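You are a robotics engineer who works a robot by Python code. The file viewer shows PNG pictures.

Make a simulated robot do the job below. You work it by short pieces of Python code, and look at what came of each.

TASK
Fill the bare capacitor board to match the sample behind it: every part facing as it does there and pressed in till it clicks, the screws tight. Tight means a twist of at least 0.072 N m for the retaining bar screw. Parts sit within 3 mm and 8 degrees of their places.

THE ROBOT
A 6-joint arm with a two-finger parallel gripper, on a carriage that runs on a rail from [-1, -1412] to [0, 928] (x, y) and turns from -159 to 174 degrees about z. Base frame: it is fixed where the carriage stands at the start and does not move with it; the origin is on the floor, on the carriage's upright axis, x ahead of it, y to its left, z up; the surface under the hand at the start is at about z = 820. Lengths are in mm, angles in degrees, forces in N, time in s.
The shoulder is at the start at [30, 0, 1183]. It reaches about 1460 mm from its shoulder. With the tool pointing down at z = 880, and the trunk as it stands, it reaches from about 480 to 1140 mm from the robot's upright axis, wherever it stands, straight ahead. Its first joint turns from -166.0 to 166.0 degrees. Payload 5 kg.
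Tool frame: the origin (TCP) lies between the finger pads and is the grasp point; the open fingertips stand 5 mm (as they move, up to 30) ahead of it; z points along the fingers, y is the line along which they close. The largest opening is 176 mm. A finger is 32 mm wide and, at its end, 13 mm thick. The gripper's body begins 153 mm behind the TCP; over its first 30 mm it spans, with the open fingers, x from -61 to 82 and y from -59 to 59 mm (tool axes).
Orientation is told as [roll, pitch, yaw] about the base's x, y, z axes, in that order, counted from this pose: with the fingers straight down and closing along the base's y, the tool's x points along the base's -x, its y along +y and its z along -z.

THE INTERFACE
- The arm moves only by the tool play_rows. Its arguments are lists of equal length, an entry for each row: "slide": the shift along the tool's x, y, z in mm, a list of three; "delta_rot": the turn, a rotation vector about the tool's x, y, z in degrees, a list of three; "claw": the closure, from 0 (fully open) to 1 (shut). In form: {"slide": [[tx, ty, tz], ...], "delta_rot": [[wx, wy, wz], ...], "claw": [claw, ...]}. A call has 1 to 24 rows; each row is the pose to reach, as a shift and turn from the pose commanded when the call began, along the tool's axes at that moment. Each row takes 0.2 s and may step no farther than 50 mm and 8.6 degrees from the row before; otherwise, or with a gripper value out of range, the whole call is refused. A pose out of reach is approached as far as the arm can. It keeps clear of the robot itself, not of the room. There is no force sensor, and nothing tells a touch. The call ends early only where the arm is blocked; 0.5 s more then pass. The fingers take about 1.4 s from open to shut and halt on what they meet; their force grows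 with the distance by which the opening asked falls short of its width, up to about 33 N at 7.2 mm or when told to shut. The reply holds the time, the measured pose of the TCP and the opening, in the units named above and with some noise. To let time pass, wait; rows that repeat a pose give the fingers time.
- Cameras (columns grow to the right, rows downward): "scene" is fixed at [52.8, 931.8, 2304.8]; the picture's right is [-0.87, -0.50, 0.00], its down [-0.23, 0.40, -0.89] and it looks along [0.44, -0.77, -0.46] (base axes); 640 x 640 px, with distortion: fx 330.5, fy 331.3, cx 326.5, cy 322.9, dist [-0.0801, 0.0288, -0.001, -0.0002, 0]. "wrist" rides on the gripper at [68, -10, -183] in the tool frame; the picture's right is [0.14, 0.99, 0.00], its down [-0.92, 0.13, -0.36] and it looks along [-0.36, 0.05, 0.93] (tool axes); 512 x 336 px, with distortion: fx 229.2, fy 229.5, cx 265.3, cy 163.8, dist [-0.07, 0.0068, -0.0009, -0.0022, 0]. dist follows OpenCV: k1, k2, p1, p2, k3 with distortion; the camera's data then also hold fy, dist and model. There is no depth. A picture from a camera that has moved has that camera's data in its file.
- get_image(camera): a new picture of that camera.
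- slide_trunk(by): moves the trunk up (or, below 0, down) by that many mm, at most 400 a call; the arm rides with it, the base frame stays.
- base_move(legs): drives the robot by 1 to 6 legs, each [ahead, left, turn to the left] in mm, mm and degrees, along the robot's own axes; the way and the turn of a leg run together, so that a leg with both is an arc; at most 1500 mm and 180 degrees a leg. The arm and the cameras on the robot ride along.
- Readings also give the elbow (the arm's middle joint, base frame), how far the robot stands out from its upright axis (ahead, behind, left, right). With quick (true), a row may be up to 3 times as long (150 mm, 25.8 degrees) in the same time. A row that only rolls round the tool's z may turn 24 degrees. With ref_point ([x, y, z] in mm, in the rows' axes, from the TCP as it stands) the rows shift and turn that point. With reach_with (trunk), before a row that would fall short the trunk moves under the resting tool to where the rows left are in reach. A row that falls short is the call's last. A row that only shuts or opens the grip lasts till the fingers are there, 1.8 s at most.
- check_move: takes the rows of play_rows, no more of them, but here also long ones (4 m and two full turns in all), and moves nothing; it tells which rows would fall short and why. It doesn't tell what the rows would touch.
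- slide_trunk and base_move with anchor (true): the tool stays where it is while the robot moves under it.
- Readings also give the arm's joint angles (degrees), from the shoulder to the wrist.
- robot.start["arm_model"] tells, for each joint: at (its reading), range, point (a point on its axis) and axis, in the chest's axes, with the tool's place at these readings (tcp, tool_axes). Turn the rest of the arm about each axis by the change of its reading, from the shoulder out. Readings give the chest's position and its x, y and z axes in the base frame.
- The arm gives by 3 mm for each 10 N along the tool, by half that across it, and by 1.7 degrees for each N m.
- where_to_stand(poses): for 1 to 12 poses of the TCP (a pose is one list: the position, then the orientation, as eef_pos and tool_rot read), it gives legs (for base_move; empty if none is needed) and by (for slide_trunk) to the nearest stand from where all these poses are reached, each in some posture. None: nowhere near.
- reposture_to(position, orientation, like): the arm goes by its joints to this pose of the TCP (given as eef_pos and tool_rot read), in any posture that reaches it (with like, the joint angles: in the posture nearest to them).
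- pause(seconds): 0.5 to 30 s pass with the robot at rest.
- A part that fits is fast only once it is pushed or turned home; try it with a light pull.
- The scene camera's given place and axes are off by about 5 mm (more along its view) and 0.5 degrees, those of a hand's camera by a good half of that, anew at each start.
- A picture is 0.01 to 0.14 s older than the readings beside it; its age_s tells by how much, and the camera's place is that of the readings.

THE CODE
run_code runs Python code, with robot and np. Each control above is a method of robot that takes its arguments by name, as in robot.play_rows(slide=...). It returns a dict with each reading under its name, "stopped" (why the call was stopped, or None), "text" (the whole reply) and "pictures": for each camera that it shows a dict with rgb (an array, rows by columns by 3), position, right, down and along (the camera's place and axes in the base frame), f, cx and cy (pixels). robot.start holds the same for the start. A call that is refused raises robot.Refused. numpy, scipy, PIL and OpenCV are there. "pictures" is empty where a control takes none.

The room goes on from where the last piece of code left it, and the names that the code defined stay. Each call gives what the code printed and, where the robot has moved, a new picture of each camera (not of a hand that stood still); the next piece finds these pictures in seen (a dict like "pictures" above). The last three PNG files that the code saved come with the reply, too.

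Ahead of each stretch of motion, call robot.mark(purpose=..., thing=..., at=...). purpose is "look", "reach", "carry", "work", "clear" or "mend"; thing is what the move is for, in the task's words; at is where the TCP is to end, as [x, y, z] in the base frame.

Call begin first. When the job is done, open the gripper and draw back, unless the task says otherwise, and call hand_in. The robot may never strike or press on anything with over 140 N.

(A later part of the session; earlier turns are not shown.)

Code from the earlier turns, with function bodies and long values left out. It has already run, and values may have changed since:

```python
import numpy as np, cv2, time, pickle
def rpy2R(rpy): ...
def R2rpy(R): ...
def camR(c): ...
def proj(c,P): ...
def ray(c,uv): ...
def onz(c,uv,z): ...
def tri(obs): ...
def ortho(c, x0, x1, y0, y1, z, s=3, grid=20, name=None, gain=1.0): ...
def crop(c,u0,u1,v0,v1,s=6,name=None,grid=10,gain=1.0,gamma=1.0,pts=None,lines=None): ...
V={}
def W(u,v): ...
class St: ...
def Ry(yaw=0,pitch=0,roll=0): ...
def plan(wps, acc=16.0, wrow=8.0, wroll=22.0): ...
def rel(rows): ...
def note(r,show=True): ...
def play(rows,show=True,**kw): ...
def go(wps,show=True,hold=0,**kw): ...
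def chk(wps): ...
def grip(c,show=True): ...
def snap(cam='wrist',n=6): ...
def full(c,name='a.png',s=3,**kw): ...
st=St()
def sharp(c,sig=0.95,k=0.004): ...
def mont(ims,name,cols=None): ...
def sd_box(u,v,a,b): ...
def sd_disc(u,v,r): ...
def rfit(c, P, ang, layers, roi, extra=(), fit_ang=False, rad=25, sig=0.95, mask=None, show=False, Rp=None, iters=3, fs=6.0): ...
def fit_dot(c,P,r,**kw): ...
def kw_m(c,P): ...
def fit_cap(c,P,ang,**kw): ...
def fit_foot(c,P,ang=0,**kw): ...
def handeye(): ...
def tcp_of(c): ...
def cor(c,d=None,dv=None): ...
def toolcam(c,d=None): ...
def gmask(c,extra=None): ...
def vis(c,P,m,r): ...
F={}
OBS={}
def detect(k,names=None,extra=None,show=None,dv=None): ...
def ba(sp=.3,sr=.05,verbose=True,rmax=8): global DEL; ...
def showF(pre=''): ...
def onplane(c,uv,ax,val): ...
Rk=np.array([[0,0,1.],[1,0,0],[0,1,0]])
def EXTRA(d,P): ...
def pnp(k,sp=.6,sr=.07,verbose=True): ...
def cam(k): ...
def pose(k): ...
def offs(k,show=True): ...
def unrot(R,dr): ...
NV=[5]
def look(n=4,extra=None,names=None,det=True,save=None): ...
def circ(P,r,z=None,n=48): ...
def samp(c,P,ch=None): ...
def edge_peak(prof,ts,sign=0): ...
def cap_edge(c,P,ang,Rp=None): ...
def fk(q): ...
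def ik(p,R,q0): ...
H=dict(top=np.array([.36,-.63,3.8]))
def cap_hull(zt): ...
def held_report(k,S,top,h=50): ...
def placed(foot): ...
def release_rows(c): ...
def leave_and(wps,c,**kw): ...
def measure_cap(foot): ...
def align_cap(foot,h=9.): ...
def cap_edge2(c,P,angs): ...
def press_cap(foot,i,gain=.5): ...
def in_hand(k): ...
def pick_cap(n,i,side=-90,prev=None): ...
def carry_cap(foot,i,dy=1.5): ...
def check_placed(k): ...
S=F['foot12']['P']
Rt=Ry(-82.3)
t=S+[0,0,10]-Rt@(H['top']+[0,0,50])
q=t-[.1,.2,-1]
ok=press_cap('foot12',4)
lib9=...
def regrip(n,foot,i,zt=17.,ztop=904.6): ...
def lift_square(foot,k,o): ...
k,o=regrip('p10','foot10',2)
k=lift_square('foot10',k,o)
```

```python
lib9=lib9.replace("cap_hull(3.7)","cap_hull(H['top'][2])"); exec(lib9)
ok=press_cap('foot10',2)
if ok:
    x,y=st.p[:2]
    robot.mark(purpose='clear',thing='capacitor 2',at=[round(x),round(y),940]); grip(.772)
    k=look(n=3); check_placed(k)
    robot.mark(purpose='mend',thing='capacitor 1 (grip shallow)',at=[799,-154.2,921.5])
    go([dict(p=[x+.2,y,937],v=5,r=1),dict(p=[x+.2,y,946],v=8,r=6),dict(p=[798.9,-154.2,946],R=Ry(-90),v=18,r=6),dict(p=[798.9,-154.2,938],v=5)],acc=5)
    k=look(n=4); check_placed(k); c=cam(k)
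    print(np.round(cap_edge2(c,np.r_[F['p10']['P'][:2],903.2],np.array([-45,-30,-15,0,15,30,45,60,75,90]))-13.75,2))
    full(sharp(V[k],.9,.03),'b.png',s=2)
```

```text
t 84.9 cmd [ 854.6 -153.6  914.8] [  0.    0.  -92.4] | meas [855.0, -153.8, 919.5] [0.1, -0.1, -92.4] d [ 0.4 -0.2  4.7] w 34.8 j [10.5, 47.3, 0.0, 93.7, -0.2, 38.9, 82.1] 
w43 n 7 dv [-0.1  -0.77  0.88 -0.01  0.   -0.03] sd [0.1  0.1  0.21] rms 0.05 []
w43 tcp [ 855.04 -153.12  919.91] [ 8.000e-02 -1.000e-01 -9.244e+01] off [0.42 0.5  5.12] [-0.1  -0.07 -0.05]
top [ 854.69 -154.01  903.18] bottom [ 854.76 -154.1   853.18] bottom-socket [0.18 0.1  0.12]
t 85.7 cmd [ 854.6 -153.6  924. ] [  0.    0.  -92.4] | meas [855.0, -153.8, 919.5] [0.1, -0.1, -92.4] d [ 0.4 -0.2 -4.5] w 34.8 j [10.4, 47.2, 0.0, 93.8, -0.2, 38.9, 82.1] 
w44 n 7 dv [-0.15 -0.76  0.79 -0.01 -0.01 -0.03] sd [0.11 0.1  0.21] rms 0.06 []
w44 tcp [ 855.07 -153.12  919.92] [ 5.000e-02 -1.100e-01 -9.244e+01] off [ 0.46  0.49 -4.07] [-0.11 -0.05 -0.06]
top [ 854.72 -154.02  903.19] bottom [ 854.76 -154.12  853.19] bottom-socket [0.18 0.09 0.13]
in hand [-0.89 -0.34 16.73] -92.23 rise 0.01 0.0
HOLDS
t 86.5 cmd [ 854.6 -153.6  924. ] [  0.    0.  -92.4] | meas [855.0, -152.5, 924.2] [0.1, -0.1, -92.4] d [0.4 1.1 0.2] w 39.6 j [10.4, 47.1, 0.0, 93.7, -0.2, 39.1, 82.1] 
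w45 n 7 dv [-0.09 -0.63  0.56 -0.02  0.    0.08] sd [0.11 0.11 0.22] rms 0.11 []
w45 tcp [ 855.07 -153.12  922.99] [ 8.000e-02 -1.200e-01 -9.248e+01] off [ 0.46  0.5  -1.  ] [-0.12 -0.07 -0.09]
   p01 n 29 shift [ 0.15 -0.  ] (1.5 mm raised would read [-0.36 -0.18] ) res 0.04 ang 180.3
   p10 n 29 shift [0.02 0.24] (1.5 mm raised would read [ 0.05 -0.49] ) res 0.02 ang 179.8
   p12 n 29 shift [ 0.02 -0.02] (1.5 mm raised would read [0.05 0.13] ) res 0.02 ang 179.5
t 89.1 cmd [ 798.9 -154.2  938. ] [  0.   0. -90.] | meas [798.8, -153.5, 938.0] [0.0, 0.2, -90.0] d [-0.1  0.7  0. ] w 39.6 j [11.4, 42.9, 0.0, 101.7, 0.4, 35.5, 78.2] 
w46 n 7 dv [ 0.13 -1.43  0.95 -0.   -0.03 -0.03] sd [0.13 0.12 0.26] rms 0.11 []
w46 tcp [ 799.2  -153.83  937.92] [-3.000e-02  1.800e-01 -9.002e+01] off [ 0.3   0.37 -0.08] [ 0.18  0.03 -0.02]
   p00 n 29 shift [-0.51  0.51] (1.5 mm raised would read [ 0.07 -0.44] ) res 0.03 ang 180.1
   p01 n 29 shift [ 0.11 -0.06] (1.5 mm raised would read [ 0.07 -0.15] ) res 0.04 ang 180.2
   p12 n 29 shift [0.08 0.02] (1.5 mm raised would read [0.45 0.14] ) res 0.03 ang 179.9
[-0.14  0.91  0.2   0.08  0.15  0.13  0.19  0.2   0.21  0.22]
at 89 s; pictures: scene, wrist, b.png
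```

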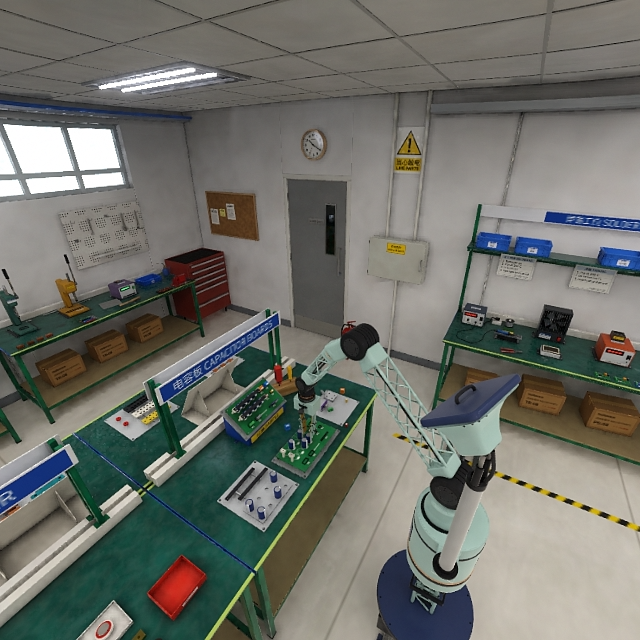

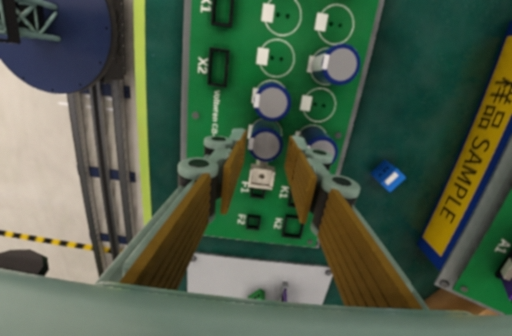

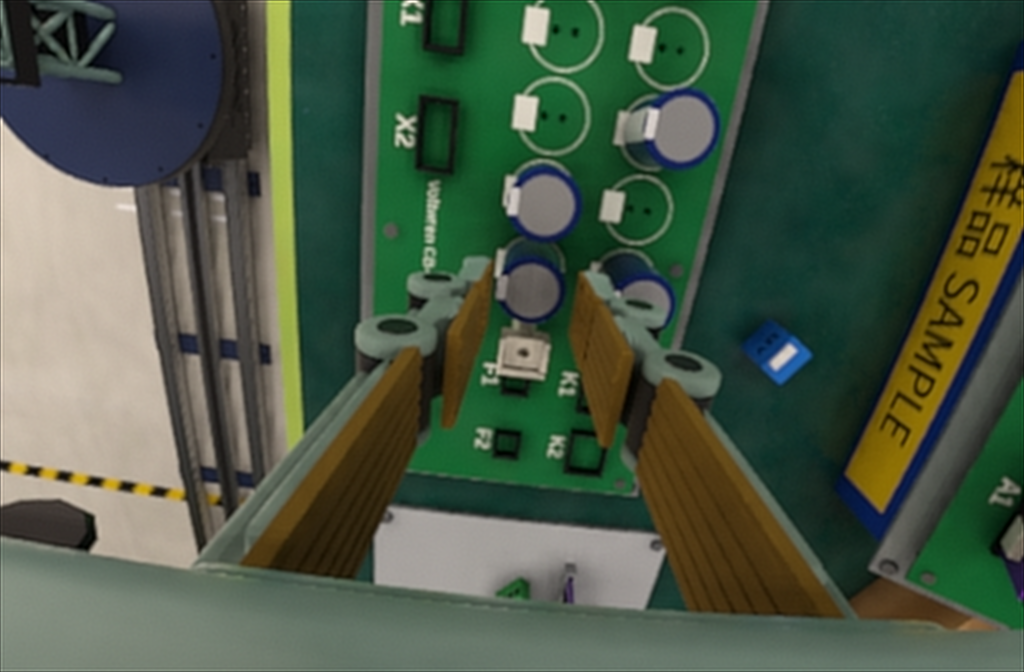

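```python
robot.mark(purpose='mend',thing='capacitor 1 (light pull)',at=[798.6,-154,920.5])
S=F['foot00']['P']
go([dict(p=[798.5,-154.1,921.3],v=5)],acc=4); grip(1.0)
k=look(n=3,extra=cap_hull(17)); p,R=pose(k); o=cap_edge(cam(k),np.r_[S[:2],903.2],180); H['top']=R.T@(o['P']-p); H['a0']=-90; print('gripped',np.round(o['P'],2),round(o['r'],2),round(o['ang'],1),np.round(H['top'],2))
z0=p[2]
go([dict(p=[st.p[0],st.p[1],z0+4.2],v=4)],acc=5)
k=measure_cap('foot00'); print('rise',pose(k)[0][2]-z0,H['top']); check_placed(k)
```

```text
t 90.5 cmd [ 798.5 -154.1  921.3] [  0.   0. -90.] | meas [799.0, -154.0, 920.4] [0.0, 0.2, -90.0] d [ 0.5  0.1 -0.9] w 39.6 j [11.4, 44.1, 0.0, 101.9, 0.3, 34.0, 78.3] 
t 91.2 cmd [ 798.5 -154.1  921.3] [  0.   0. -90.] | meas [798.8, -154.2, 920.6] [0.1, 0.2, -90.0] d [ 0.3 -0.1 -0.7] w 35.1 j [11.4, 44.0, 0.0, 102.0, 0.4, 33.9, 78.2] 
w47 n 7 dv [ 0.39  0.07 -0.43  0.   -0.02 -0.02] sd [0.12 0.11 0.23] rms 0.14 []
w47 tcp [ 799.   -153.81  921.2 ] [ 3.e-02  7.e-02 -9.e+01] off [ 0.5   0.29 -0.1 ] [ 0.07 -0.03  0.  ]
gripped [ 798.68 -154.13  903.2 ] 13.79 179.3 [-0.34 -0.33 17.99]
t 91.8 cmd [ 798.5 -154.1  925.4] [  0.   0. -90.] | meas [798.8, -154.2, 920.6] [0.1, 0.2, -90.0] d [ 0.3 -0.1 -4.8] w 35.1 j [11.4, 44.0, 0.0, 102.1, 0.4, 33.9, 78.2] 
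w48 n 7 dv [ 0.37  0.04 -0.47 -0.   -0.02 -0.03] sd [0.12 0.11 0.23] rms 0.1 []
w48 tcp [ 799.   -153.81  921.14] [ 4.000e-02  7.000e-02 -9.001e+01] off [ 0.5   0.29 -4.25] [ 0.07 -0.04 -0.01]
top [ 798.7  -154.11  903.15] bottom [ 798.74 -154.05  853.15] bottom-socket [0.16 0.15 0.07]
yaw err -0.46
rise -0.051764910924021024 [-0.32827282 -0.30139687 17.99483319]
   p01 n 24 shift [ 0.19 -0.  ] (1.5 mm raised would read [ 0.08 -0.17] ) res 0.04 ang 
   p12 n 29 shift [0.25 0.16] (1.5 mm raised would read [0.49 0.14] ) res 0.03 ang 179.8
at 92 s; pictures: scene, wrist
```

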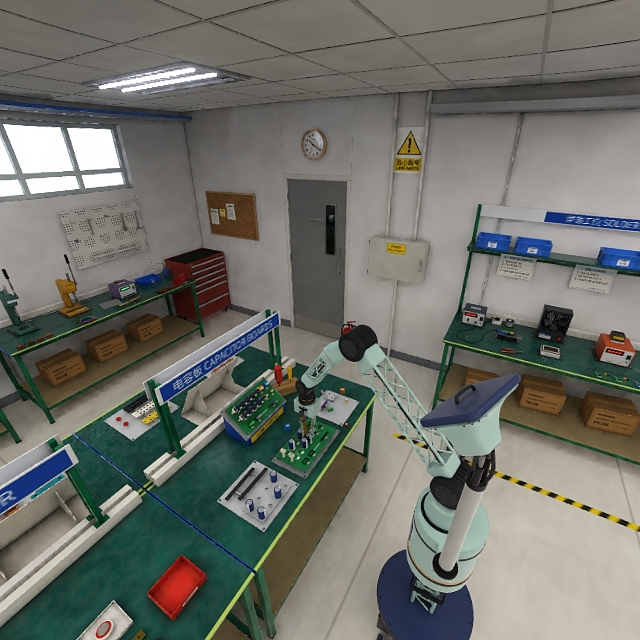

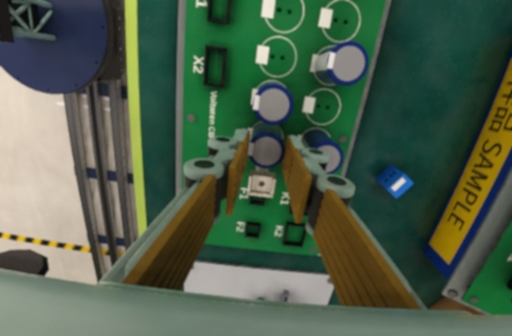

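```python
lib9+=r'''
def pick_cap(n,i,side=-90,prev=None,zt=17.):
    P=F[n]['P']; a=np.median([o['ang'] for (kk,m),o in OBS.items() if m==n and o['rms']<2.5])
    yaw=(a-side+180)%360-180; R=Ry(yaw); t=np.r_[P[:2],P[2]+zt]-R@np.array([0,-.4,0]); off=np.array([.2,.1,-.4])
    x,y=st.p[:2]
    robot.mark(purpose='clear',thing='capacitor %d'%(prev or i-1),at=[round(x),round(y),940]); grip(.772,show=False)
    robot.mark(purpose='reach',thing='capacitor %d'%i,at=t.round(1).tolist())
    go([dict(p=[x+.1,y,938],v=5,r=1),dict(p=[x+.1,y,972],r=24,v=30),dict(p=np.r_[(t-off)[:2],958],R=R,r=24,claw=.745,at=.2),dict(p=np.r_[(t-off)[:2],925],v=20,r=1),dict(p=t-off,v=10)],acc=12)
    grip(1.0); F[n]['gone']=True
    k=look(extra=cap_hull(zt)); p,Rm=pose(k); o=cap_edge(cam(k),P,a); H['top']=Rm.T@(o['P']-p); H['side']=side; H['a0']=side
    print('in hand',np.round(H['top'],2),'ang',round(o['ang']-a,2),'r',round(o['r'],2),'rms',round(o['rms'],3),'moved',np.round(o['P']-P,2))
    assert 33<st.r['grip_width']<36.5 and np.abs(H['top'][:2]).max()<3 and o['rms']<.2 and 14.5<H['top'][2]<20
    return k
def carry_cap(foot,i,dy=0):
    S=F[foot]['P']; Rt=Ry(H['side']); t=S+[0,0,10]-Rt@(H['top']+[0,0,50]); off=np.array([.2,.3,-.9]); q=t-off
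    robot.mark(purpose='carry',thing='capacitor %d'%i,at=(t-[0,0,10]).round(1).tolist())
    go([dict(p=[st.p[0],st.p[1],st.p[2]+14],v=10,r=1),dict(p=[st.p[0],st.p[1],1008],r=26,v=32),dict(p=[q[0],q[1]+dy,1012],R=Rt,r=24,v=42),dict(p=[q[0],q[1]+dy,984],v=13,r=1),dict(p=q,v=10)],acc=10)
    return measure_cap(foot)
'''
open('lib9.py','w').write(lib9); exec(lib9)
k=pick_cap('cap03',5,prev=1)
k=carry_cap('foot11',5); print(H); check_placed(k); full(sharp(V[k],.9,.03),'b.png',s=2)
```

```text
t 97.0 cmd [750.3 316.6 904.2] [  0.   0. -70.] | meas [749.1, 315.4, 903.1] [0.1, -0.2, -70.2] d [-1.2 -1.2 -1.1] w 44.9 j [-23.8, 45.3, 0.0, 102.0, -0.4, 32.6, 94.4] 
t 97.5 cmd [750.3 316.6 904.2] [  0.   0. -70.] | meas [748.9, 315.4, 903.3] [0.1, -0.2, -70.0] d [-1.4 -1.2 -0.9] w 34.8 j [-23.8, 45.3, 0.0, 102.0, -0.4, 32.6, 94.0] 
w49 n 1 dv [ 0.3  -0.5   0.34 -0.01 -0.02 -0.03] sd [0.52 0.46 0.52] rms 0.49 [('c11', [0.0, 0.7])]
w49 tcp [749.36 315.39 902.95] [ 2.000e-02 -1.800e-01 -6.999e+01] off [-0.91 -1.21 -1.25] [-0.16 -0.09  0.05]
in hand [ 1.27 -0.37 16.15] ang -0.18 r 13.71 rms 0.054 moved [-1.5  -0.15  0.  ]
t 103.5 cmd [ 854.8 -113.6  930.1] [  0.   0. -90.] | meas [854.9, -114.5, 930.8] [-0.1, 0.1, -90.0] d [ 0.1 -0.9  0.7] w 34.8 j [7.9, 46.3, 0.0, 94.4, 0.0, 39.4, 82.1] 
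w50 n 8 dv [ 0.26  0.92 -0.16  0.05 -0.02 -0.06] sd [0.11 0.11 0.2 ] rms 0.11 []
w50 tcp [ 854.93 -114.08  930.26] [-1.600e-01  1.000e-02 -9.006e+01] off [ 0.15 -0.43  0.13] [ 0.01  0.16 -0.06]
top [ 854.52 -112.9   914.11] bottom [ 854.38 -112.89  864.11] bottom-socket [-0.24 -0.81 11.03]
yaw err -0.3
{'top': array([ 1.18079853, -0.37097969, 16.14585869]), 'side': -90, 'err': array([-0.23713268, -0.81460925, 11.0265594 ]), 'yawerr': np.float64(-0.29593620568132906), 'a0': -90}
   p01 n 7 shift [ 0.16 -0.09] (1.5 mm raised would read [-0.33 -0.45] ) res 0.02 ang 
   p10 n 29 shift [0.05 0.17] (1.5 mm raised would read [ 0.07 -0.75] ) res 0.03 ang 179.8
   p12 n 29 shift [ 0.02 -0.01] (1.5 mm raised would read [ 0.07 -0.15] ) res 0.03 ang 180.3
at 104 s; pictures: scene, wrist, b.png
```

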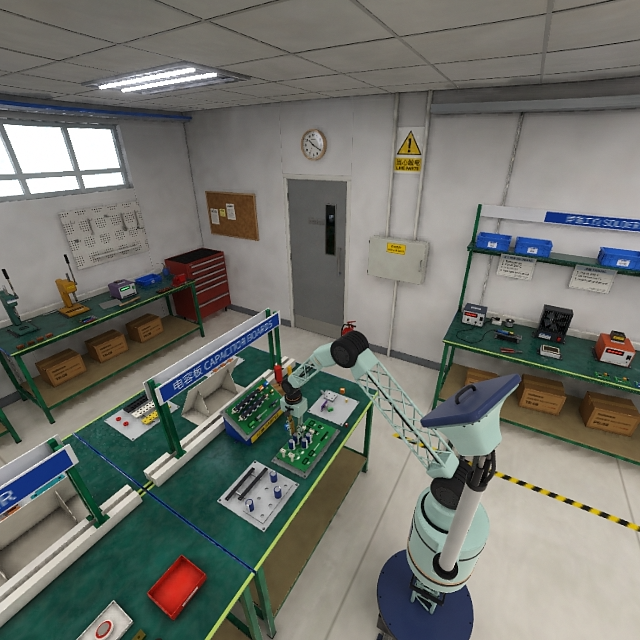

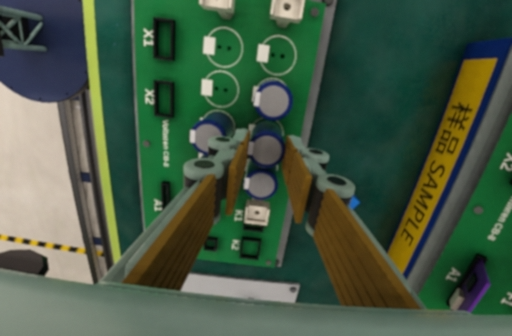

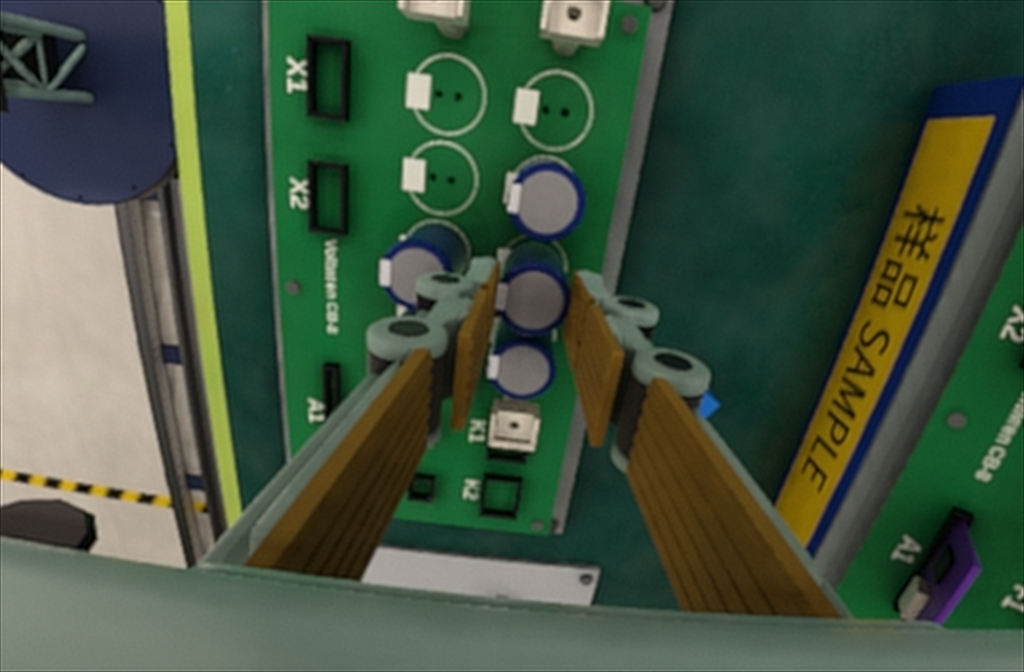

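```python
ok=press_cap('foot11',5)
if ok:
    k=pick_cap('cap01',6)
    k=carry_cap('foot02',6,dy=1); print(H); check_placed(k); full(sharp(V[k],.9,.03),'b.png',s=2)
```

```text
t 104.7 cmd [ 854.9 -113.2  914.2] [  0.   0. -90.] | meas [855.1, -112.6, 920.7] [-0.2, 0.1, -90.0] d [0.2 0.6 6.5] w 34.8 j [7.8, 47.1, 0.0, 94.5, -0.1, 38.6, 82.3] 
w51 n 7 dv [ 0.83 -0.01  0.16  0.03 -0.03 -0.04] sd [0.1  0.1  0.19] rms 0.13 []
w51 tcp [ 855.04 -113.2   919.18] [ -0.17  -0.1  -90.06] off [0.13 0.04 4.95] [-0.1   0.17 -0.06]
top [ 854.62 -112.05  903.03] bottom [ 854.47 -112.13  853.03] bottom-socket [-0.14 -0.06 -0.06]
t 105.5 cmd [ 854.9 -113.2  923.4] [  0.   0. -90.] | meas [855.0, -112.6, 920.7] [-0.1, 0.1, -90.0] d [ 0.1  0.6 -2.7] w 34.8 j [7.8, 46.9, 0.0, 94.7, 0.0, 38.5, 82.2] 
w52 n 7 dv [ 0.9   0.06  0.18  0.03 -0.02 -0.03] sd [0.1  0.1  0.19] rms 0.13 []
w52 tcp [ 854.96 -113.24  919.17] [-1.000e-01 -7.000e-02 -9.004e+01] off [ 0.05 -0.   -4.26] [-0.07  0.1  -0.04]
top [ 854.56 -112.08  903.03] bottom [ 854.47 -112.14  853.03] bottom-socket [-0.14 -0.07 -0.06]
in hand [ 1.18 -0.38 16.15] -89.62 rise -0.0 0.0
HOLDS
t 110.3 cmd [749.9 197.1 904.2] [  0.    0.  -20.1] | meas [750.1, 198.2, 901.4] [-0.2, -0.1, -20.2] d [ 0.2  1.1 -2.8] w 44.8 j [-15.4, 43.3, 0.0, 107.6, -0.5, 29.1, 36.2] 
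t 111.1 cmd [749.9 197.1 904.2] [  0.    0.  -20.1] | meas [750.1, 198.2, 901.6] [-0.2, -0.1, -20.3] d [ 0.2  1.1 -2.6] w 35.1 j [-15.4, 43.3, 0.0, 107.6, -0.5, 29.1, 36.2] 
w53 n 2 dv [-0.79  0.16 -0.12  0.01  0.01 -0.03] sd [0.29 0.39 0.49] rms 0.13 []
w53 tcp [749.52 196.96 902.41] [ -0.27  -0.21 -20.5 ] off [-0.38 -0.18 -1.79] [-0.33 -0.11 -0.38]
in hand [-0.74 -0.39 15.61] ang 0.44 r 13.71 rms 0.037 moved [ 0.14 -0.62  0.  ]
t 116.3 cmd [798.8 -69.7 929.6] [  0.   0. -90.] | meas [799.5, -68.5, 928.9] [-0.1, 0.2, -90.1] d [ 0.7  1.2 -0.7] w 35.1 j [5.1, 42.7, 0.0, 103.5, 0.1, 33.8, 84.9] 
w54 n 6 dv [ 0.76 -0.95  0.15 -0.01  0.04  0.06] sd [0.11 0.12 0.24] rms 0.13 []
w54 tcp [799.18 -69.09 929.76] [-1.200e-01  6.000e-02 -9.018e+01] off [0.33 0.58 0.17] [ 0.06  0.12 -0.18]
top [798.75 -69.89 914.15] bottom [798.65 -69.84 864.15] bottom-socket [-0.    0.27 11.07]
yaw err 0.22
{'top': array([-0.81428103, -0.39065408, 15.61152826]), 'side': -90, 'err': array([-2.55377443e-03,  2.65899905e-01,  1.10700404e+01]), 'yawerr': np.float64(0.21618543127021894), 'a0': -90}
   p00 n 29 shift [ 0.61 -0.59] (1.5 mm raised would read [ 0.07 -1.07] ) res 0.08 ang 180.1
   p01 n 29 shift [ 0.21 -0.04] (1.5 mm raised would read [ 0.07 -0.77] ) res 0.13 ang 178.8
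at 116 s; pictures: scene, wrist, b.png
```

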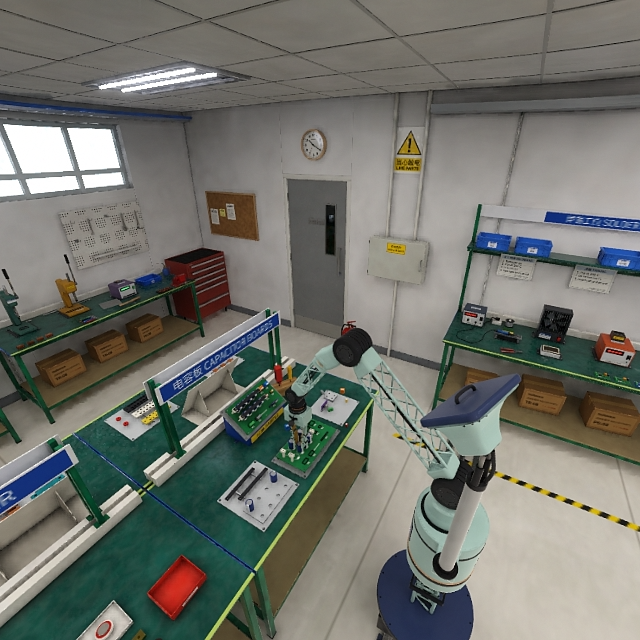

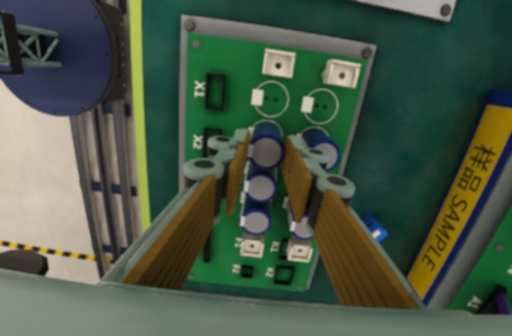

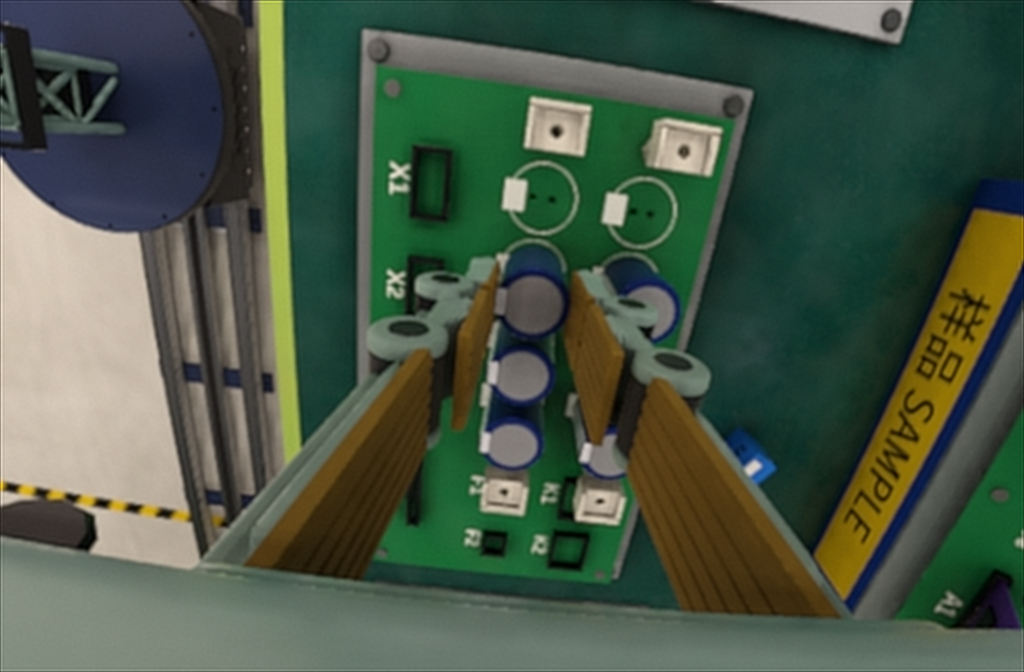

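```python
c=cam('w54')
for n in ['post00','post10','post01','post11']:
    o=fit_dot(c,F[n]['P'],1.7); print(n,np.round(o['P']-F[n]['P'],2),round(o['rms'],1))
print(cap_edge(c,np.r_[F['p00']['P'][:2],903.2],180))
print(cap_edge(c,np.r_[F['p01']['P'][:2],903.2],180))
print('p10',np.round(cap_edge2(c,np.r_[F['p10']['P'][:2],903.2],np.array([220,235,250,265,280,295,310]))-13.75,2))
print('p12',np.round(cap_edge2(c,np.r_[F['p12']['P'][:2],903.2],np.array([-30,-15,0,15,30,45,60,75,90]))-13.75,2))
for l in st.log[-14:]: print(l['t'],np.round(l['cmd'],1),l['claw'],'|',np.round(l['pos']-l['cmd'],1),l['rot'],l['w'])
crop(sharp(c,.9,.03),230,320,165,265,s=11,grid=0,name='b.png',lines=[circ(F[n]['P'],13.75,903.2) for n in['p00','p01','p10']])
```

```text
post00 [-0.19  0.33  0.  ] 3.3
post10 [-0.08  0.35  0.  ] 3.7
post01 [ 0.37 -0.34  0.  ] 8.2
post11 [-0.    0.02  0.  ] 9.8
{'P': array([ 799.10219992, -154.76877857,  903.2       ]), 'r': np.float64(13.863957180671287), 'ang': np.float64(180.1342723460262), 'rms': np.float64(0.09103245257598351), 'tabw': np.float64(13.475402214592382)}
{'P': array([ 798.67828569, -112.06911155,  903.2       ]), 'r': np.float64(13.907283858646547), 'ang': np.float64(178.78359959334819), 'rms': np.float64(0.059633705348389035), 'tabw': np.float64(12.85326535391332)}
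p10 [-0.15 -0.29  0.02 -0.01  0.01  0.04  0.05]
p12 [0.09 0.14 0.15 0.09 0.13 0.12 0.16 0.1  0.05]
90.5 [ 798.5 -154.1  921.3] 0.772 | [ 0.5  0.1 -0.9] [  0.    0.2 -90. ] 39.6
91.2 [ 798.5 -154.1  921.3] 1.0 | [ 0.3 -0.1 -0.7] [  0.1   0.2 -90. ] 35.1
91.8 [ 798.5 -154.1  925.4] 1.0 | [ 0.3 -0.1 -4.8] [  0.1   0.2 -90. ] 35.1
92.6 [ 798.5 -154.1  925.4] 0.772 | [ 0.8  0.  -1.2] [  0.    0.2 -90. ] 39.8
97.0 [750.3 316.6 904.2] 0.745 | [-1.2 -1.2 -1.1] [  0.1  -0.2 -70.2] 44.9
97.5 [750.3 316.6 904.2] 1.0 | [-1.4 -1.2 -0.9] [  0.1  -0.2 -70. ] 34.8
100.7 [ 824.7   10.1 1010.8] 1.0 | [-0.4 -1.6 -1.4] [  0.   -0.3 -84.2] 34.8
103.5 [ 854.8 -113.6  930.1] 1.0 | [ 0.1 -0.9  0.7] [ -0.1   0.1 -90. ] 34.8
104.7 [ 854.9 -113.2  914.2] 1.0 | [0.2 0.6 6.5] [ -0.2   0.1 -90. ] 34.8
105.5 [ 854.9 -113.2  923.4] 1.0 | [ 0.1  0.6 -2.7] [ -0.1   0.1 -90. ] 34.8
106.2 [ 854.9 -113.2  923.4] 0.772 | [-0.3 -0.8 -0.5] [  0.    0.1 -90. ] 39.5
110.3 [749.9 197.1 904.2] 0.745 | [ 0.2  1.1 -2.8] [ -0.2  -0.1 -20.2] 44.8
111.1 [749.9 197.1 904.2] 1.0 | [ 0.2  1.1 -2.6] [ -0.2  -0.1 -20.3] 35.1
116.3 [798.8 -69.7 929.6] 1.0 | [ 0.7  1.2 -0.7] [ -0.1   0.2 -90.1] 35.1
at 116 s; pictures: b.png
```

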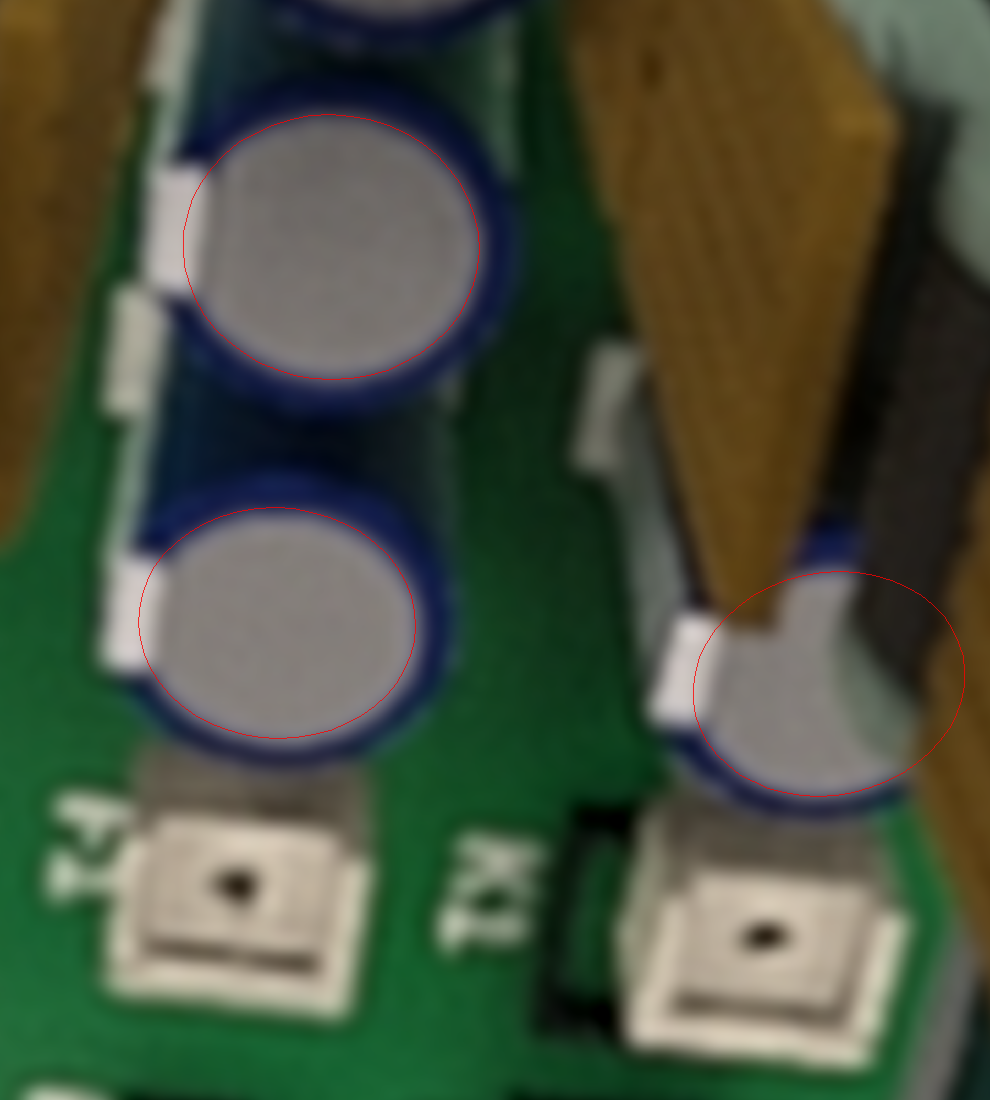

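```python
ok=press_cap('foot02',6)
k='w%d'%NV[0]; check_placed(k)
if ok:
    x,y=st.p[:2]
    robot.mark(purpose='clear',thing='capacitor 6',at=[round(x),round(y),940]); grip(.772)
    robot.mark(purpose='mend',thing='capacitor 1 (recheck)',at=[799,-154.2,921.5])
    go([dict(p=[x+.1,y,937],v=5,r=1),dict(p=[x+.1,y,946],v=8,r=6),dict(p=[798.9,-154.2,946],R=Ry(-90),v=22,r=6),dict(p=[798.9,-154.2,938],v=5)],acc=6)
    k=look(n=4); check_placed(k); c=cam(k)
    print(cap_edge(c,np.r_[F['p00']['P'][:2],903.2],180))
    print(np.round(cap_edge2(c,np.r_[F['p10']['P'][:2],903.2],np.array([-45,-30,-15,0,15,30,45,60,75,90]))-13.75,2))
    full(sharp(V[k],.9,.03),'b.png',s=2)
```

```text
t 117.4 cmd [798.8 -69.8 913.7] [  0.   0. -90.] | meas [798.4, -69.7, 920.0] [-0.3, 0.2, -90.2] d [-0.4  0.1  6.3] w 35.1 j [5.2, 43.7, 0.0, 103.4, 0.3, 33.3, 84.7] 
w55 n 4 dv [ 0.62 -1.4   0.73 -0.03 -0.05  0.03] sd [0.13 0.12 0.39] rms 0.33 [('post01', [-0.4, -0.7])]
w55 tcp [799.14 -69.59 918.37] [ -0.28   0.23 -90.2 ] off [0.3  0.21 4.68] [ 0.23  0.28 -0.2 ]
top [798.67 -70.34 902.76] bottom [798.42 -70.14 852.76] bottom-socket [-0.22 -0.04 -0.32]
t 118.2 cmd [798.8 -69.8 922.9] [  0.   0. -90.] | meas [798.4, -69.7, 920.0] [-0.3, 0.2, -90.2] d [-0.4  0.1 -2.9] w 35.1 j [5.2, 43.5, 0.0, 103.5, 0.3, 33.2, 84.6] 
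w56 n 6 dv [ 0.61 -1.29  1.16 -0.08 -0.05  0.07] sd [0.1  0.1  0.26] rms 0.26 [('post01', [-0.4, -0.6])]
w56 tcp [799.1  -69.52 918.79] [ -0.26   0.2  -90.17] off [ 0.25  0.28 -4.11] [ 0.2   0.26 -0.17]
top [798.63 -70.28 903.17] bottom [798.41 -70.1  853.17] bottom-socket [-0.24  0.    0.09]
in hand [-0.78 -0.38 15.61] -90.55 rise 0.41 0.0
HOLDS
   p00 n 29 shift [ 0.42 -0.75] (1.5 mm raised would read [ 0.07 -1.12] ) res 0.15 ang 180.1
   p01 n 29 shift [ 0.04 -0.13] (1.5 mm raised would read [ 0.07 -0.81] ) res 0.13 ang 179.3
t 118.9 cmd [798.8 -69.8 922.9] [  0.   0. -90.] | meas [799.5, -70.4, 921.8] [0.0, -0.2, -90.2] d [ 0.7 -0.6 -1.1] w 39.7 j [5.1, 43.3, 0.0, 103.6, -0.4, 33.1, 85.3] 
t 121.7 cmd [ 798.9 -154.2  938. ] [  0.   0. -90.] | meas [798.7, -154.8, 936.5] [0.0, 0.0, -89.9] d [-0.2 -0.6 -1.5] w 39.7 j [11.4, 43.0, 0.0, 101.7, 0.0, 35.4, 78.6] 
w57 n 5 dv [ 0.39 -0.18  1.04  0.02 -0.02 -0.03] sd [0.14 0.14 0.28] rms 0.08 []
w57 tcp [ 799.09 -154.61  936.21] [ -0.13   0.11 -90.12] off [ 0.19 -0.41 -1.79] [ 0.11  0.13 -0.12]
   p00 n 29 shift [ 0.58 -0.19] (1.5 mm raised would read [ 0.06 -0.44] ) res 0.07 ang 180.0
   p01 n 29 shift [ 0.11 -0.21] (1.5 mm raised would read [ 0.06 -0.15] ) res 0.04 ang 179.8
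   p02 n 29 shift [ 0.12 -0.12] (1.5 mm raised would read [0.06 0.14] ) res 0.03 ang 179.7
   p11 n 29 shift [0.64 0.05] (1.5 mm raised would read [ 0.45 -0.15] ) res 0.06 ang 178.9
   p12 n 29 shift [ 0.14 -0.07] (1.5 mm raised would read [0.45 0.14] ) res 0.03 ang 179.9
{'P': array([ 799.09180377, -154.36697058,  903.2       ]), 'r': np.float64(13.848474468729053), 'ang': np.float64(179.99799467546327), 'rms': np.float64(0.05509659696554823), 'tabw': np.float64(12.8442301325966)}
[-0.24  0.43 -0.04  0.12  0.13  0.08  0.09  0.1  -0.01  0.  ]
at 122 s; pictures: scene, wrist, b.png
```

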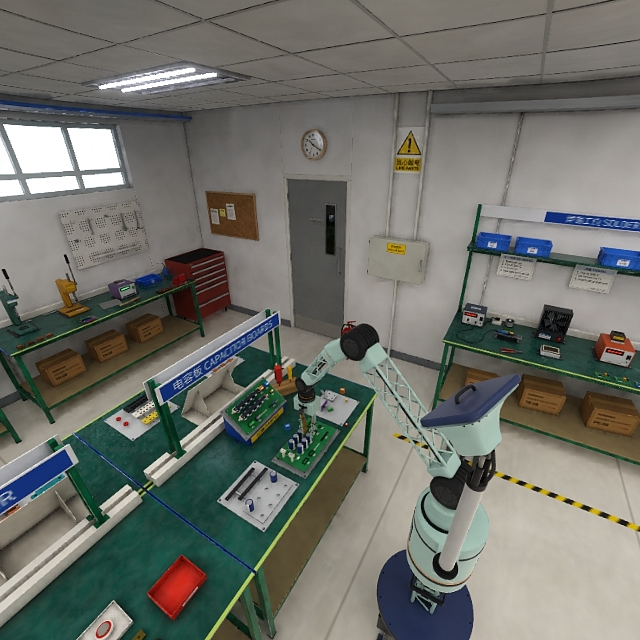

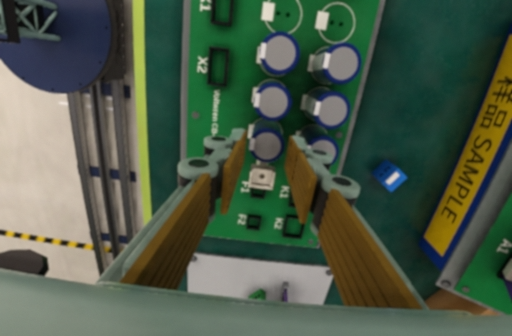

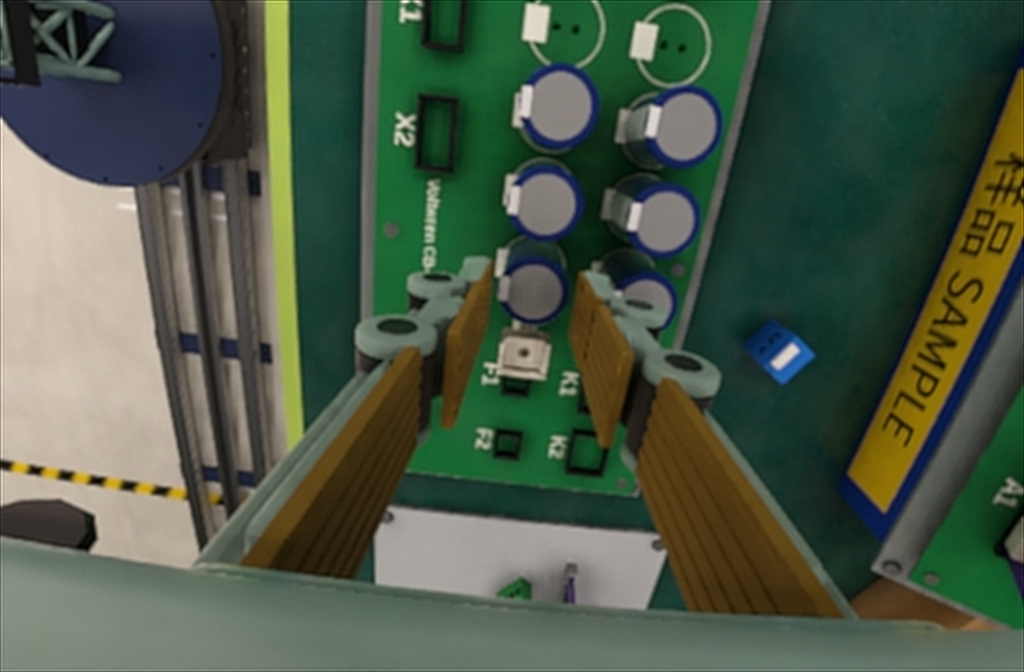

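```python
sv=(st.p.copy(),st.R.copy(),st.claw)
st.p=np.array([854.9,-113.2,923.4]); st.R=Ry(-90); st.claw=.772; x,y=st.p[:2]; t=np.array([749.9,197.1,904.2])
rows=plan([dict(p=[x+.1,y,938],v=5,r=1),dict(p=[x+.1,y,972],r=24,v=30),dict(p=np.r_[t[:2],958],R=Ry(-20),r=24,claw=.745,at=.2),dict(p=np.r_[t[:2],925],v=20,r=1),dict(p=t,v=10)],acc=12)
for p,R,c in rows: print(np.round(p,1),np.round(R2rpy(R),1),c)
print(rel(rows)['slide'][:7])
st.p,st.R,st.claw=sv
c=cam('w57')
for n in ['p00','p01','p02','p11','p12']:
    o=cap_edge(c,np.r_[F[n]['P'][:2],903.2],180); print(n,np.round(o['P']-F[n]['P'],2),round(o['r'],3),round(o['ang'],1))
crop(sharp(c,.9,.03),240,375,25,185,s=8,grid=0,name='b.png',gamma=.8)
```

```text
[ 854.9 -113.2  927.3] [  0.   0. -90.] 0.772
[ 855.  -113.2  932.3] [  0.   0. -90.] 0.772
[ 855.  -113.2  937.3] [  0.   0. -90.] 0.772
[ 855.  -113.2  946.6] [  0.   0. -90.] 0.772
[ 853.9 -109.9  966.8] [  0.   0. -90.] 0.772
[846.7 -88.7 970.9] [  0.    0.  -84.5] 0.772
[835.3 -55.  969.4] [  0.    0.  -76.9] 0.772
[823.3 -19.8 967.8] [  0.    0.  -68.9] 0.745
[811.4  15.5 966.2] [  0.   0. -61.] 0.745
[799.5  50.8 964.6] [  0.   0. -53.] 0.745
[787.5  86.  963. ] [  0.    0.  -45.1] 0.745
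[775.6 121.3 961.4] [  0.    0.  -37.1] 0.745
[763.9 155.7 959.9] [  0.    0.  -29.3] 0.745
[754.8 182.6 958.6] [  0.    0.  -23.3] 0.745
[750.4 195.6 950.2] [  0.   0. -20.] 0.745
[749.9 197.1 931.3] [  0.   0. -20.] 0.745
[749.9 197.1 919.9] [  0.   0. -20.] 0.745
[749.9 197.1 910. ] [  0.   0. -20.] 0.745
[749.9 197.1 904.2] [  0.   0. -20.] 0.745
[[-5.974407184601549e-18, 0.02690633797033115, -3.928325343672327], [-1.3533121580561192e-17, 0.060947761307375004, -8.898373150871748], [-2.1064425366340282e-17, 0.09486573823062372, -13.868421765885273], [-2.220446049250818e-17, 0.10000000000002274, -23.15033993411737], [3.3196697461971643, -1.0243870136167736, -43.387186374301336], [24.509010267227655, -8.201311566502222, -47.49421158961911], [58.198444803977225, -19.612073957131756, -45.97422421122894]]
p00 [ 0.51 -0.17  0.3 ] 13.848 180.0
p01 [ 0.1 -0.2  0.3] 13.775 179.8
p02 [ 0.12 -0.12  0.3 ] 13.755 179.7
p11 [0.56 0.05 0.3 ] 13.84 178.9
p12 [ 0.13 -0.06  0.3 ] 13.765 179.9
at 122 s; pictures: b.png
```

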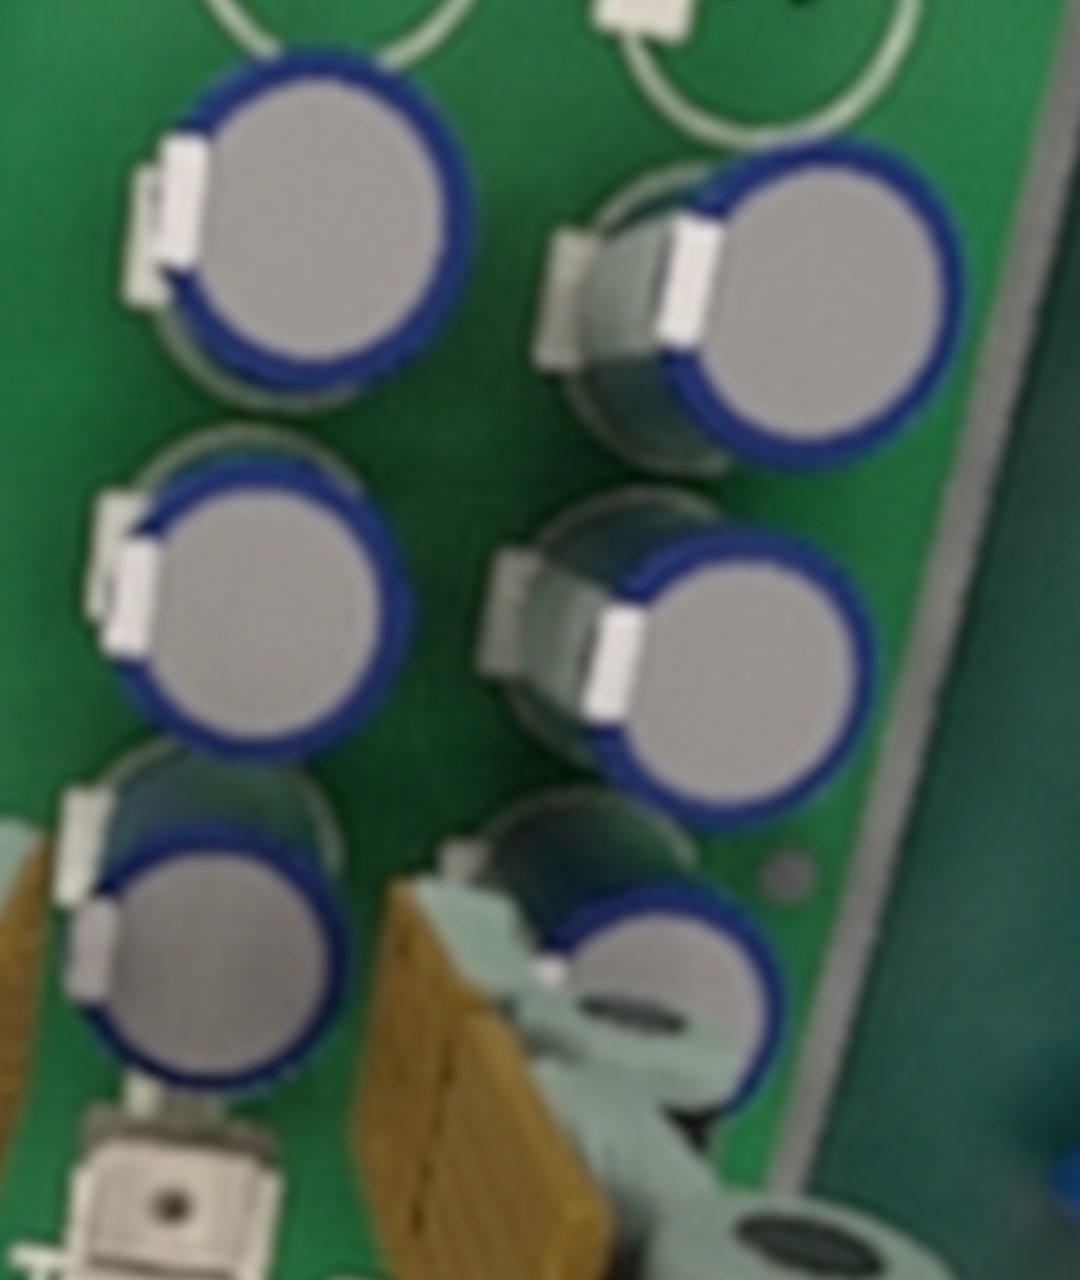

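```python
lib10=r'''
def knuckle(k):
    tc=toolcam(V[k]); w=V[k]['w']; out=[]
    for s in(-1,1):
        z0=-18+(88.4*np.sqrt(1-((w/2+18.5-45)/88.4)**2)-88.4)
        o=rfit(tc,[16,s*(w/2+18.5),z0],0,lambda u,v,e:[sd_disc(u,v,5.35)],lambda u,v,e:sd_disc(u,v,9.3),rad=14,Rp=Rk); out.append(o['P'])
    return np.round(out,2)
def cap_state(k,names=None):
    c=cam(k); m=gmask(c,cap_hull(H['top'][2]) if st.claw>.99 and st.r['grip_width']>30 else None)
    for n in sorted(F):
        if F[n]['g']!='pcap' or (names and n not in names): continue
        P=np.r_[F[n]['P'][:2],903.2]
        if vis(c,P,m,14.5)<.99: continue
        o=cap_edge(c,P,180); d=P-c['position']; print('  ',n,'shift',np.round((o['P']-P)[:2],2),'slope',np.round(d[:2]/-d[2],2),'r',round(o['r'],3),'ang',round(o['ang'],1),'rms',round(o['rms'],2))
'''
open('lib10.py','w').write(lib10); exec(lib10)
print(knuckle('w57'),knuckle('w29'),knuckle('w5'))
robot.mark(purpose='mend',thing='capacitor 1 (press home)',at=[798.9,-154.2,929])
grip(.95)
k=look(n=3); print(knuckle(k)); full(sharp(V[k],.9,.03),'b.png',s=2)
```

```text
[[ 16.   -38.61 -17.2 ]
 [ 16.    38.23 -17.36]] [[ 16.   -40.3  -17.2 ]
 [ 16.    40.11 -16.77]] [[ 16.   -44.98 -17.44]
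 [ 16.    44.8  -17.41]]
t 122.4 cmd [ 798.9 -154.2  938. ] [  0.   0. -90.] | meas [798.6, -154.8, 936.6] [0.0, 0.0, -89.9] d [-0.3 -0.6 -1.4] w 9.4 j [11.4, 43.0, 0.0, 101.7, 0.0, 35.4, 78.7] 
w58 n 4 dv [ 0.51 -0.11  0.63  0.01 -0.01 -0.03] sd [0.17 0.15 0.35] rms 0.07 []
w58 tcp [ 799.12 -154.46  935.81] [-1.300e-01  9.000e-02 -9.011e+01] off [ 0.22 -0.26 -2.19] [ 0.09  0.13 -0.11]
[[ 16.   -23.2  -19.36]
 [ 16.    22.94 -19.15]]
at 122 s; pictures: scene, wrist, b.png
```

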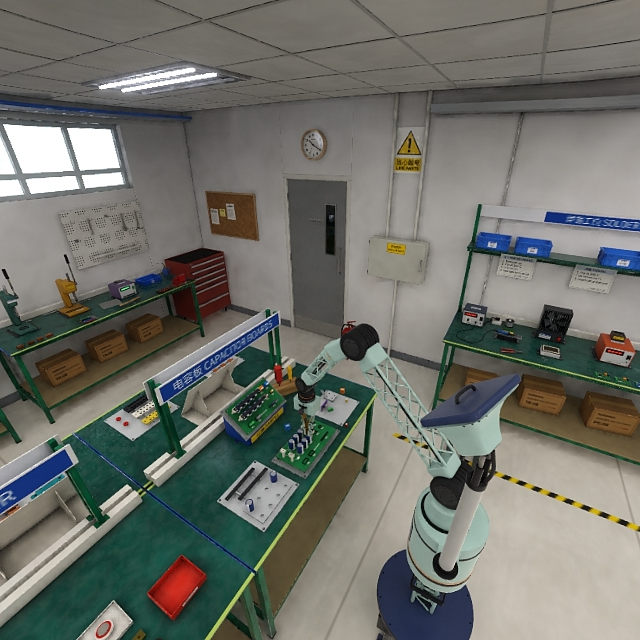

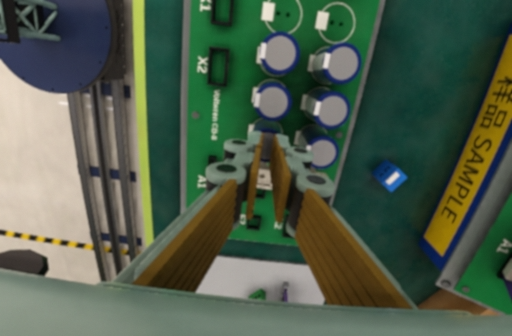

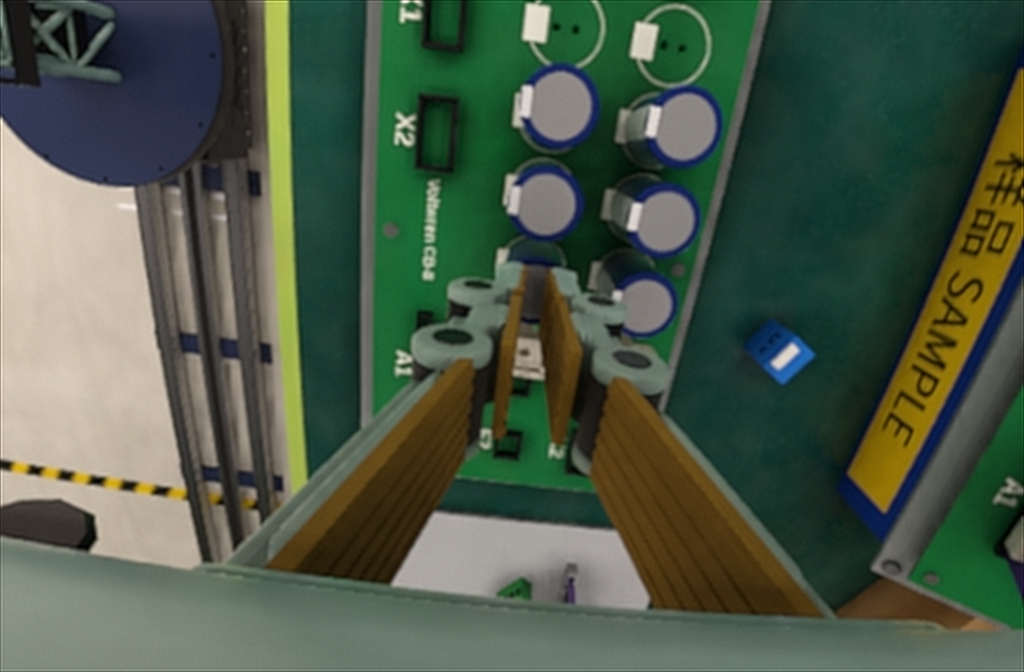

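```python
go([dict(p=[798.8,-154.1,923.8],v=4)],acc=4)
k=look(n=2); zc=pose(k)[0][2]; print('tip z',zc-903.1)
robot.mark(purpose='mend',thing='capacitor 5 (press home)',at=[854.9,-112.1,round(zc,1)])
go([dict(p=[798.8,-154.1,zc+7],v=6,r=1),dict(p=[798.8,-154.1,zc+15],v=8,r=5),dict(p=[854.8,-112.1,zc+15],v=20,r=5),dict(p=[854.8,-112.1,zc+9],v=6)],acc=6)
k=look(n=4); cap_state(k); check_placed(k); full(sharp(V[k],.9,.03),'b.png',s=2)
```

```text
t 123.7 cmd [ 798.8 -154.1  923.8] [  0.   0. -90.] | meas [799.7, -154.4, 927.8] [0.1, 0.0, -89.9] d [ 0.9 -0.3  4. ] w 9.4 j [11.3, 43.6, 0.0, 101.8, -0.1, 34.6, 78.8] 
w59 n 4 dv [ 0.12  0.83  0.05  0.02 -0.   -0.04] sd [0.17 0.15 0.34] rms 0.1 []
w59 tcp [ 799.51 -154.04  927.54] [-8.000e-02 -7.000e-02 -9.006e+01] off [0.71 0.06 3.74] [-0.07  0.08 -0.06]
tip z 24.436663637017773
t 126.0 cmd [ 854.8 -112.1  936.5] [  0.   0. -90.] | meas [856.8, -111.9, 936.9] [-0.1, 0.0, -89.9] d [2.  0.2 0.4] w 9.4 j [7.7, 46.0, 0.0, 94.2, -0.1, 40.0, 82.5] 
w60 n 6 dv [-0.05 -0.73 -0.66  0.    0.03 -0.04] sd [0.14 0.12 0.24] rms 0.07 []
w60 tcp [ 855.71 -111.78  935.49] [-2.500e-01  2.000e-02 -9.009e+01] off [ 0.91  0.32 -1.05] [ 0.02  0.25 -0.09]
   p02 shift [ 0.14 -0.09] slope [-0.22 -0.11] r 13.742 ang 180.1 rms 0.06
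   p12 shift [ 0.1  -0.05] slope [ 0.04 -0.11] r 13.759 ang 179.9 rms 0.05
   p01 n 10 shift [ 0.27 -0.11] (1.5 mm raised would read [-0.33 -0.45] ) res 0.04 ang 
   p02 n 29 shift [ 0.13 -0.08] (1.5 mm raised would read [-0.33 -0.16] ) res 0.04 ang 180.1
   p12 n 29 shift [ 0.11 -0.05] (1.5 mm raised would read [ 0.06 -0.16] ) res 0.03 ang 179.9
at 126 s; pictures: scene, wrist, b.png
```

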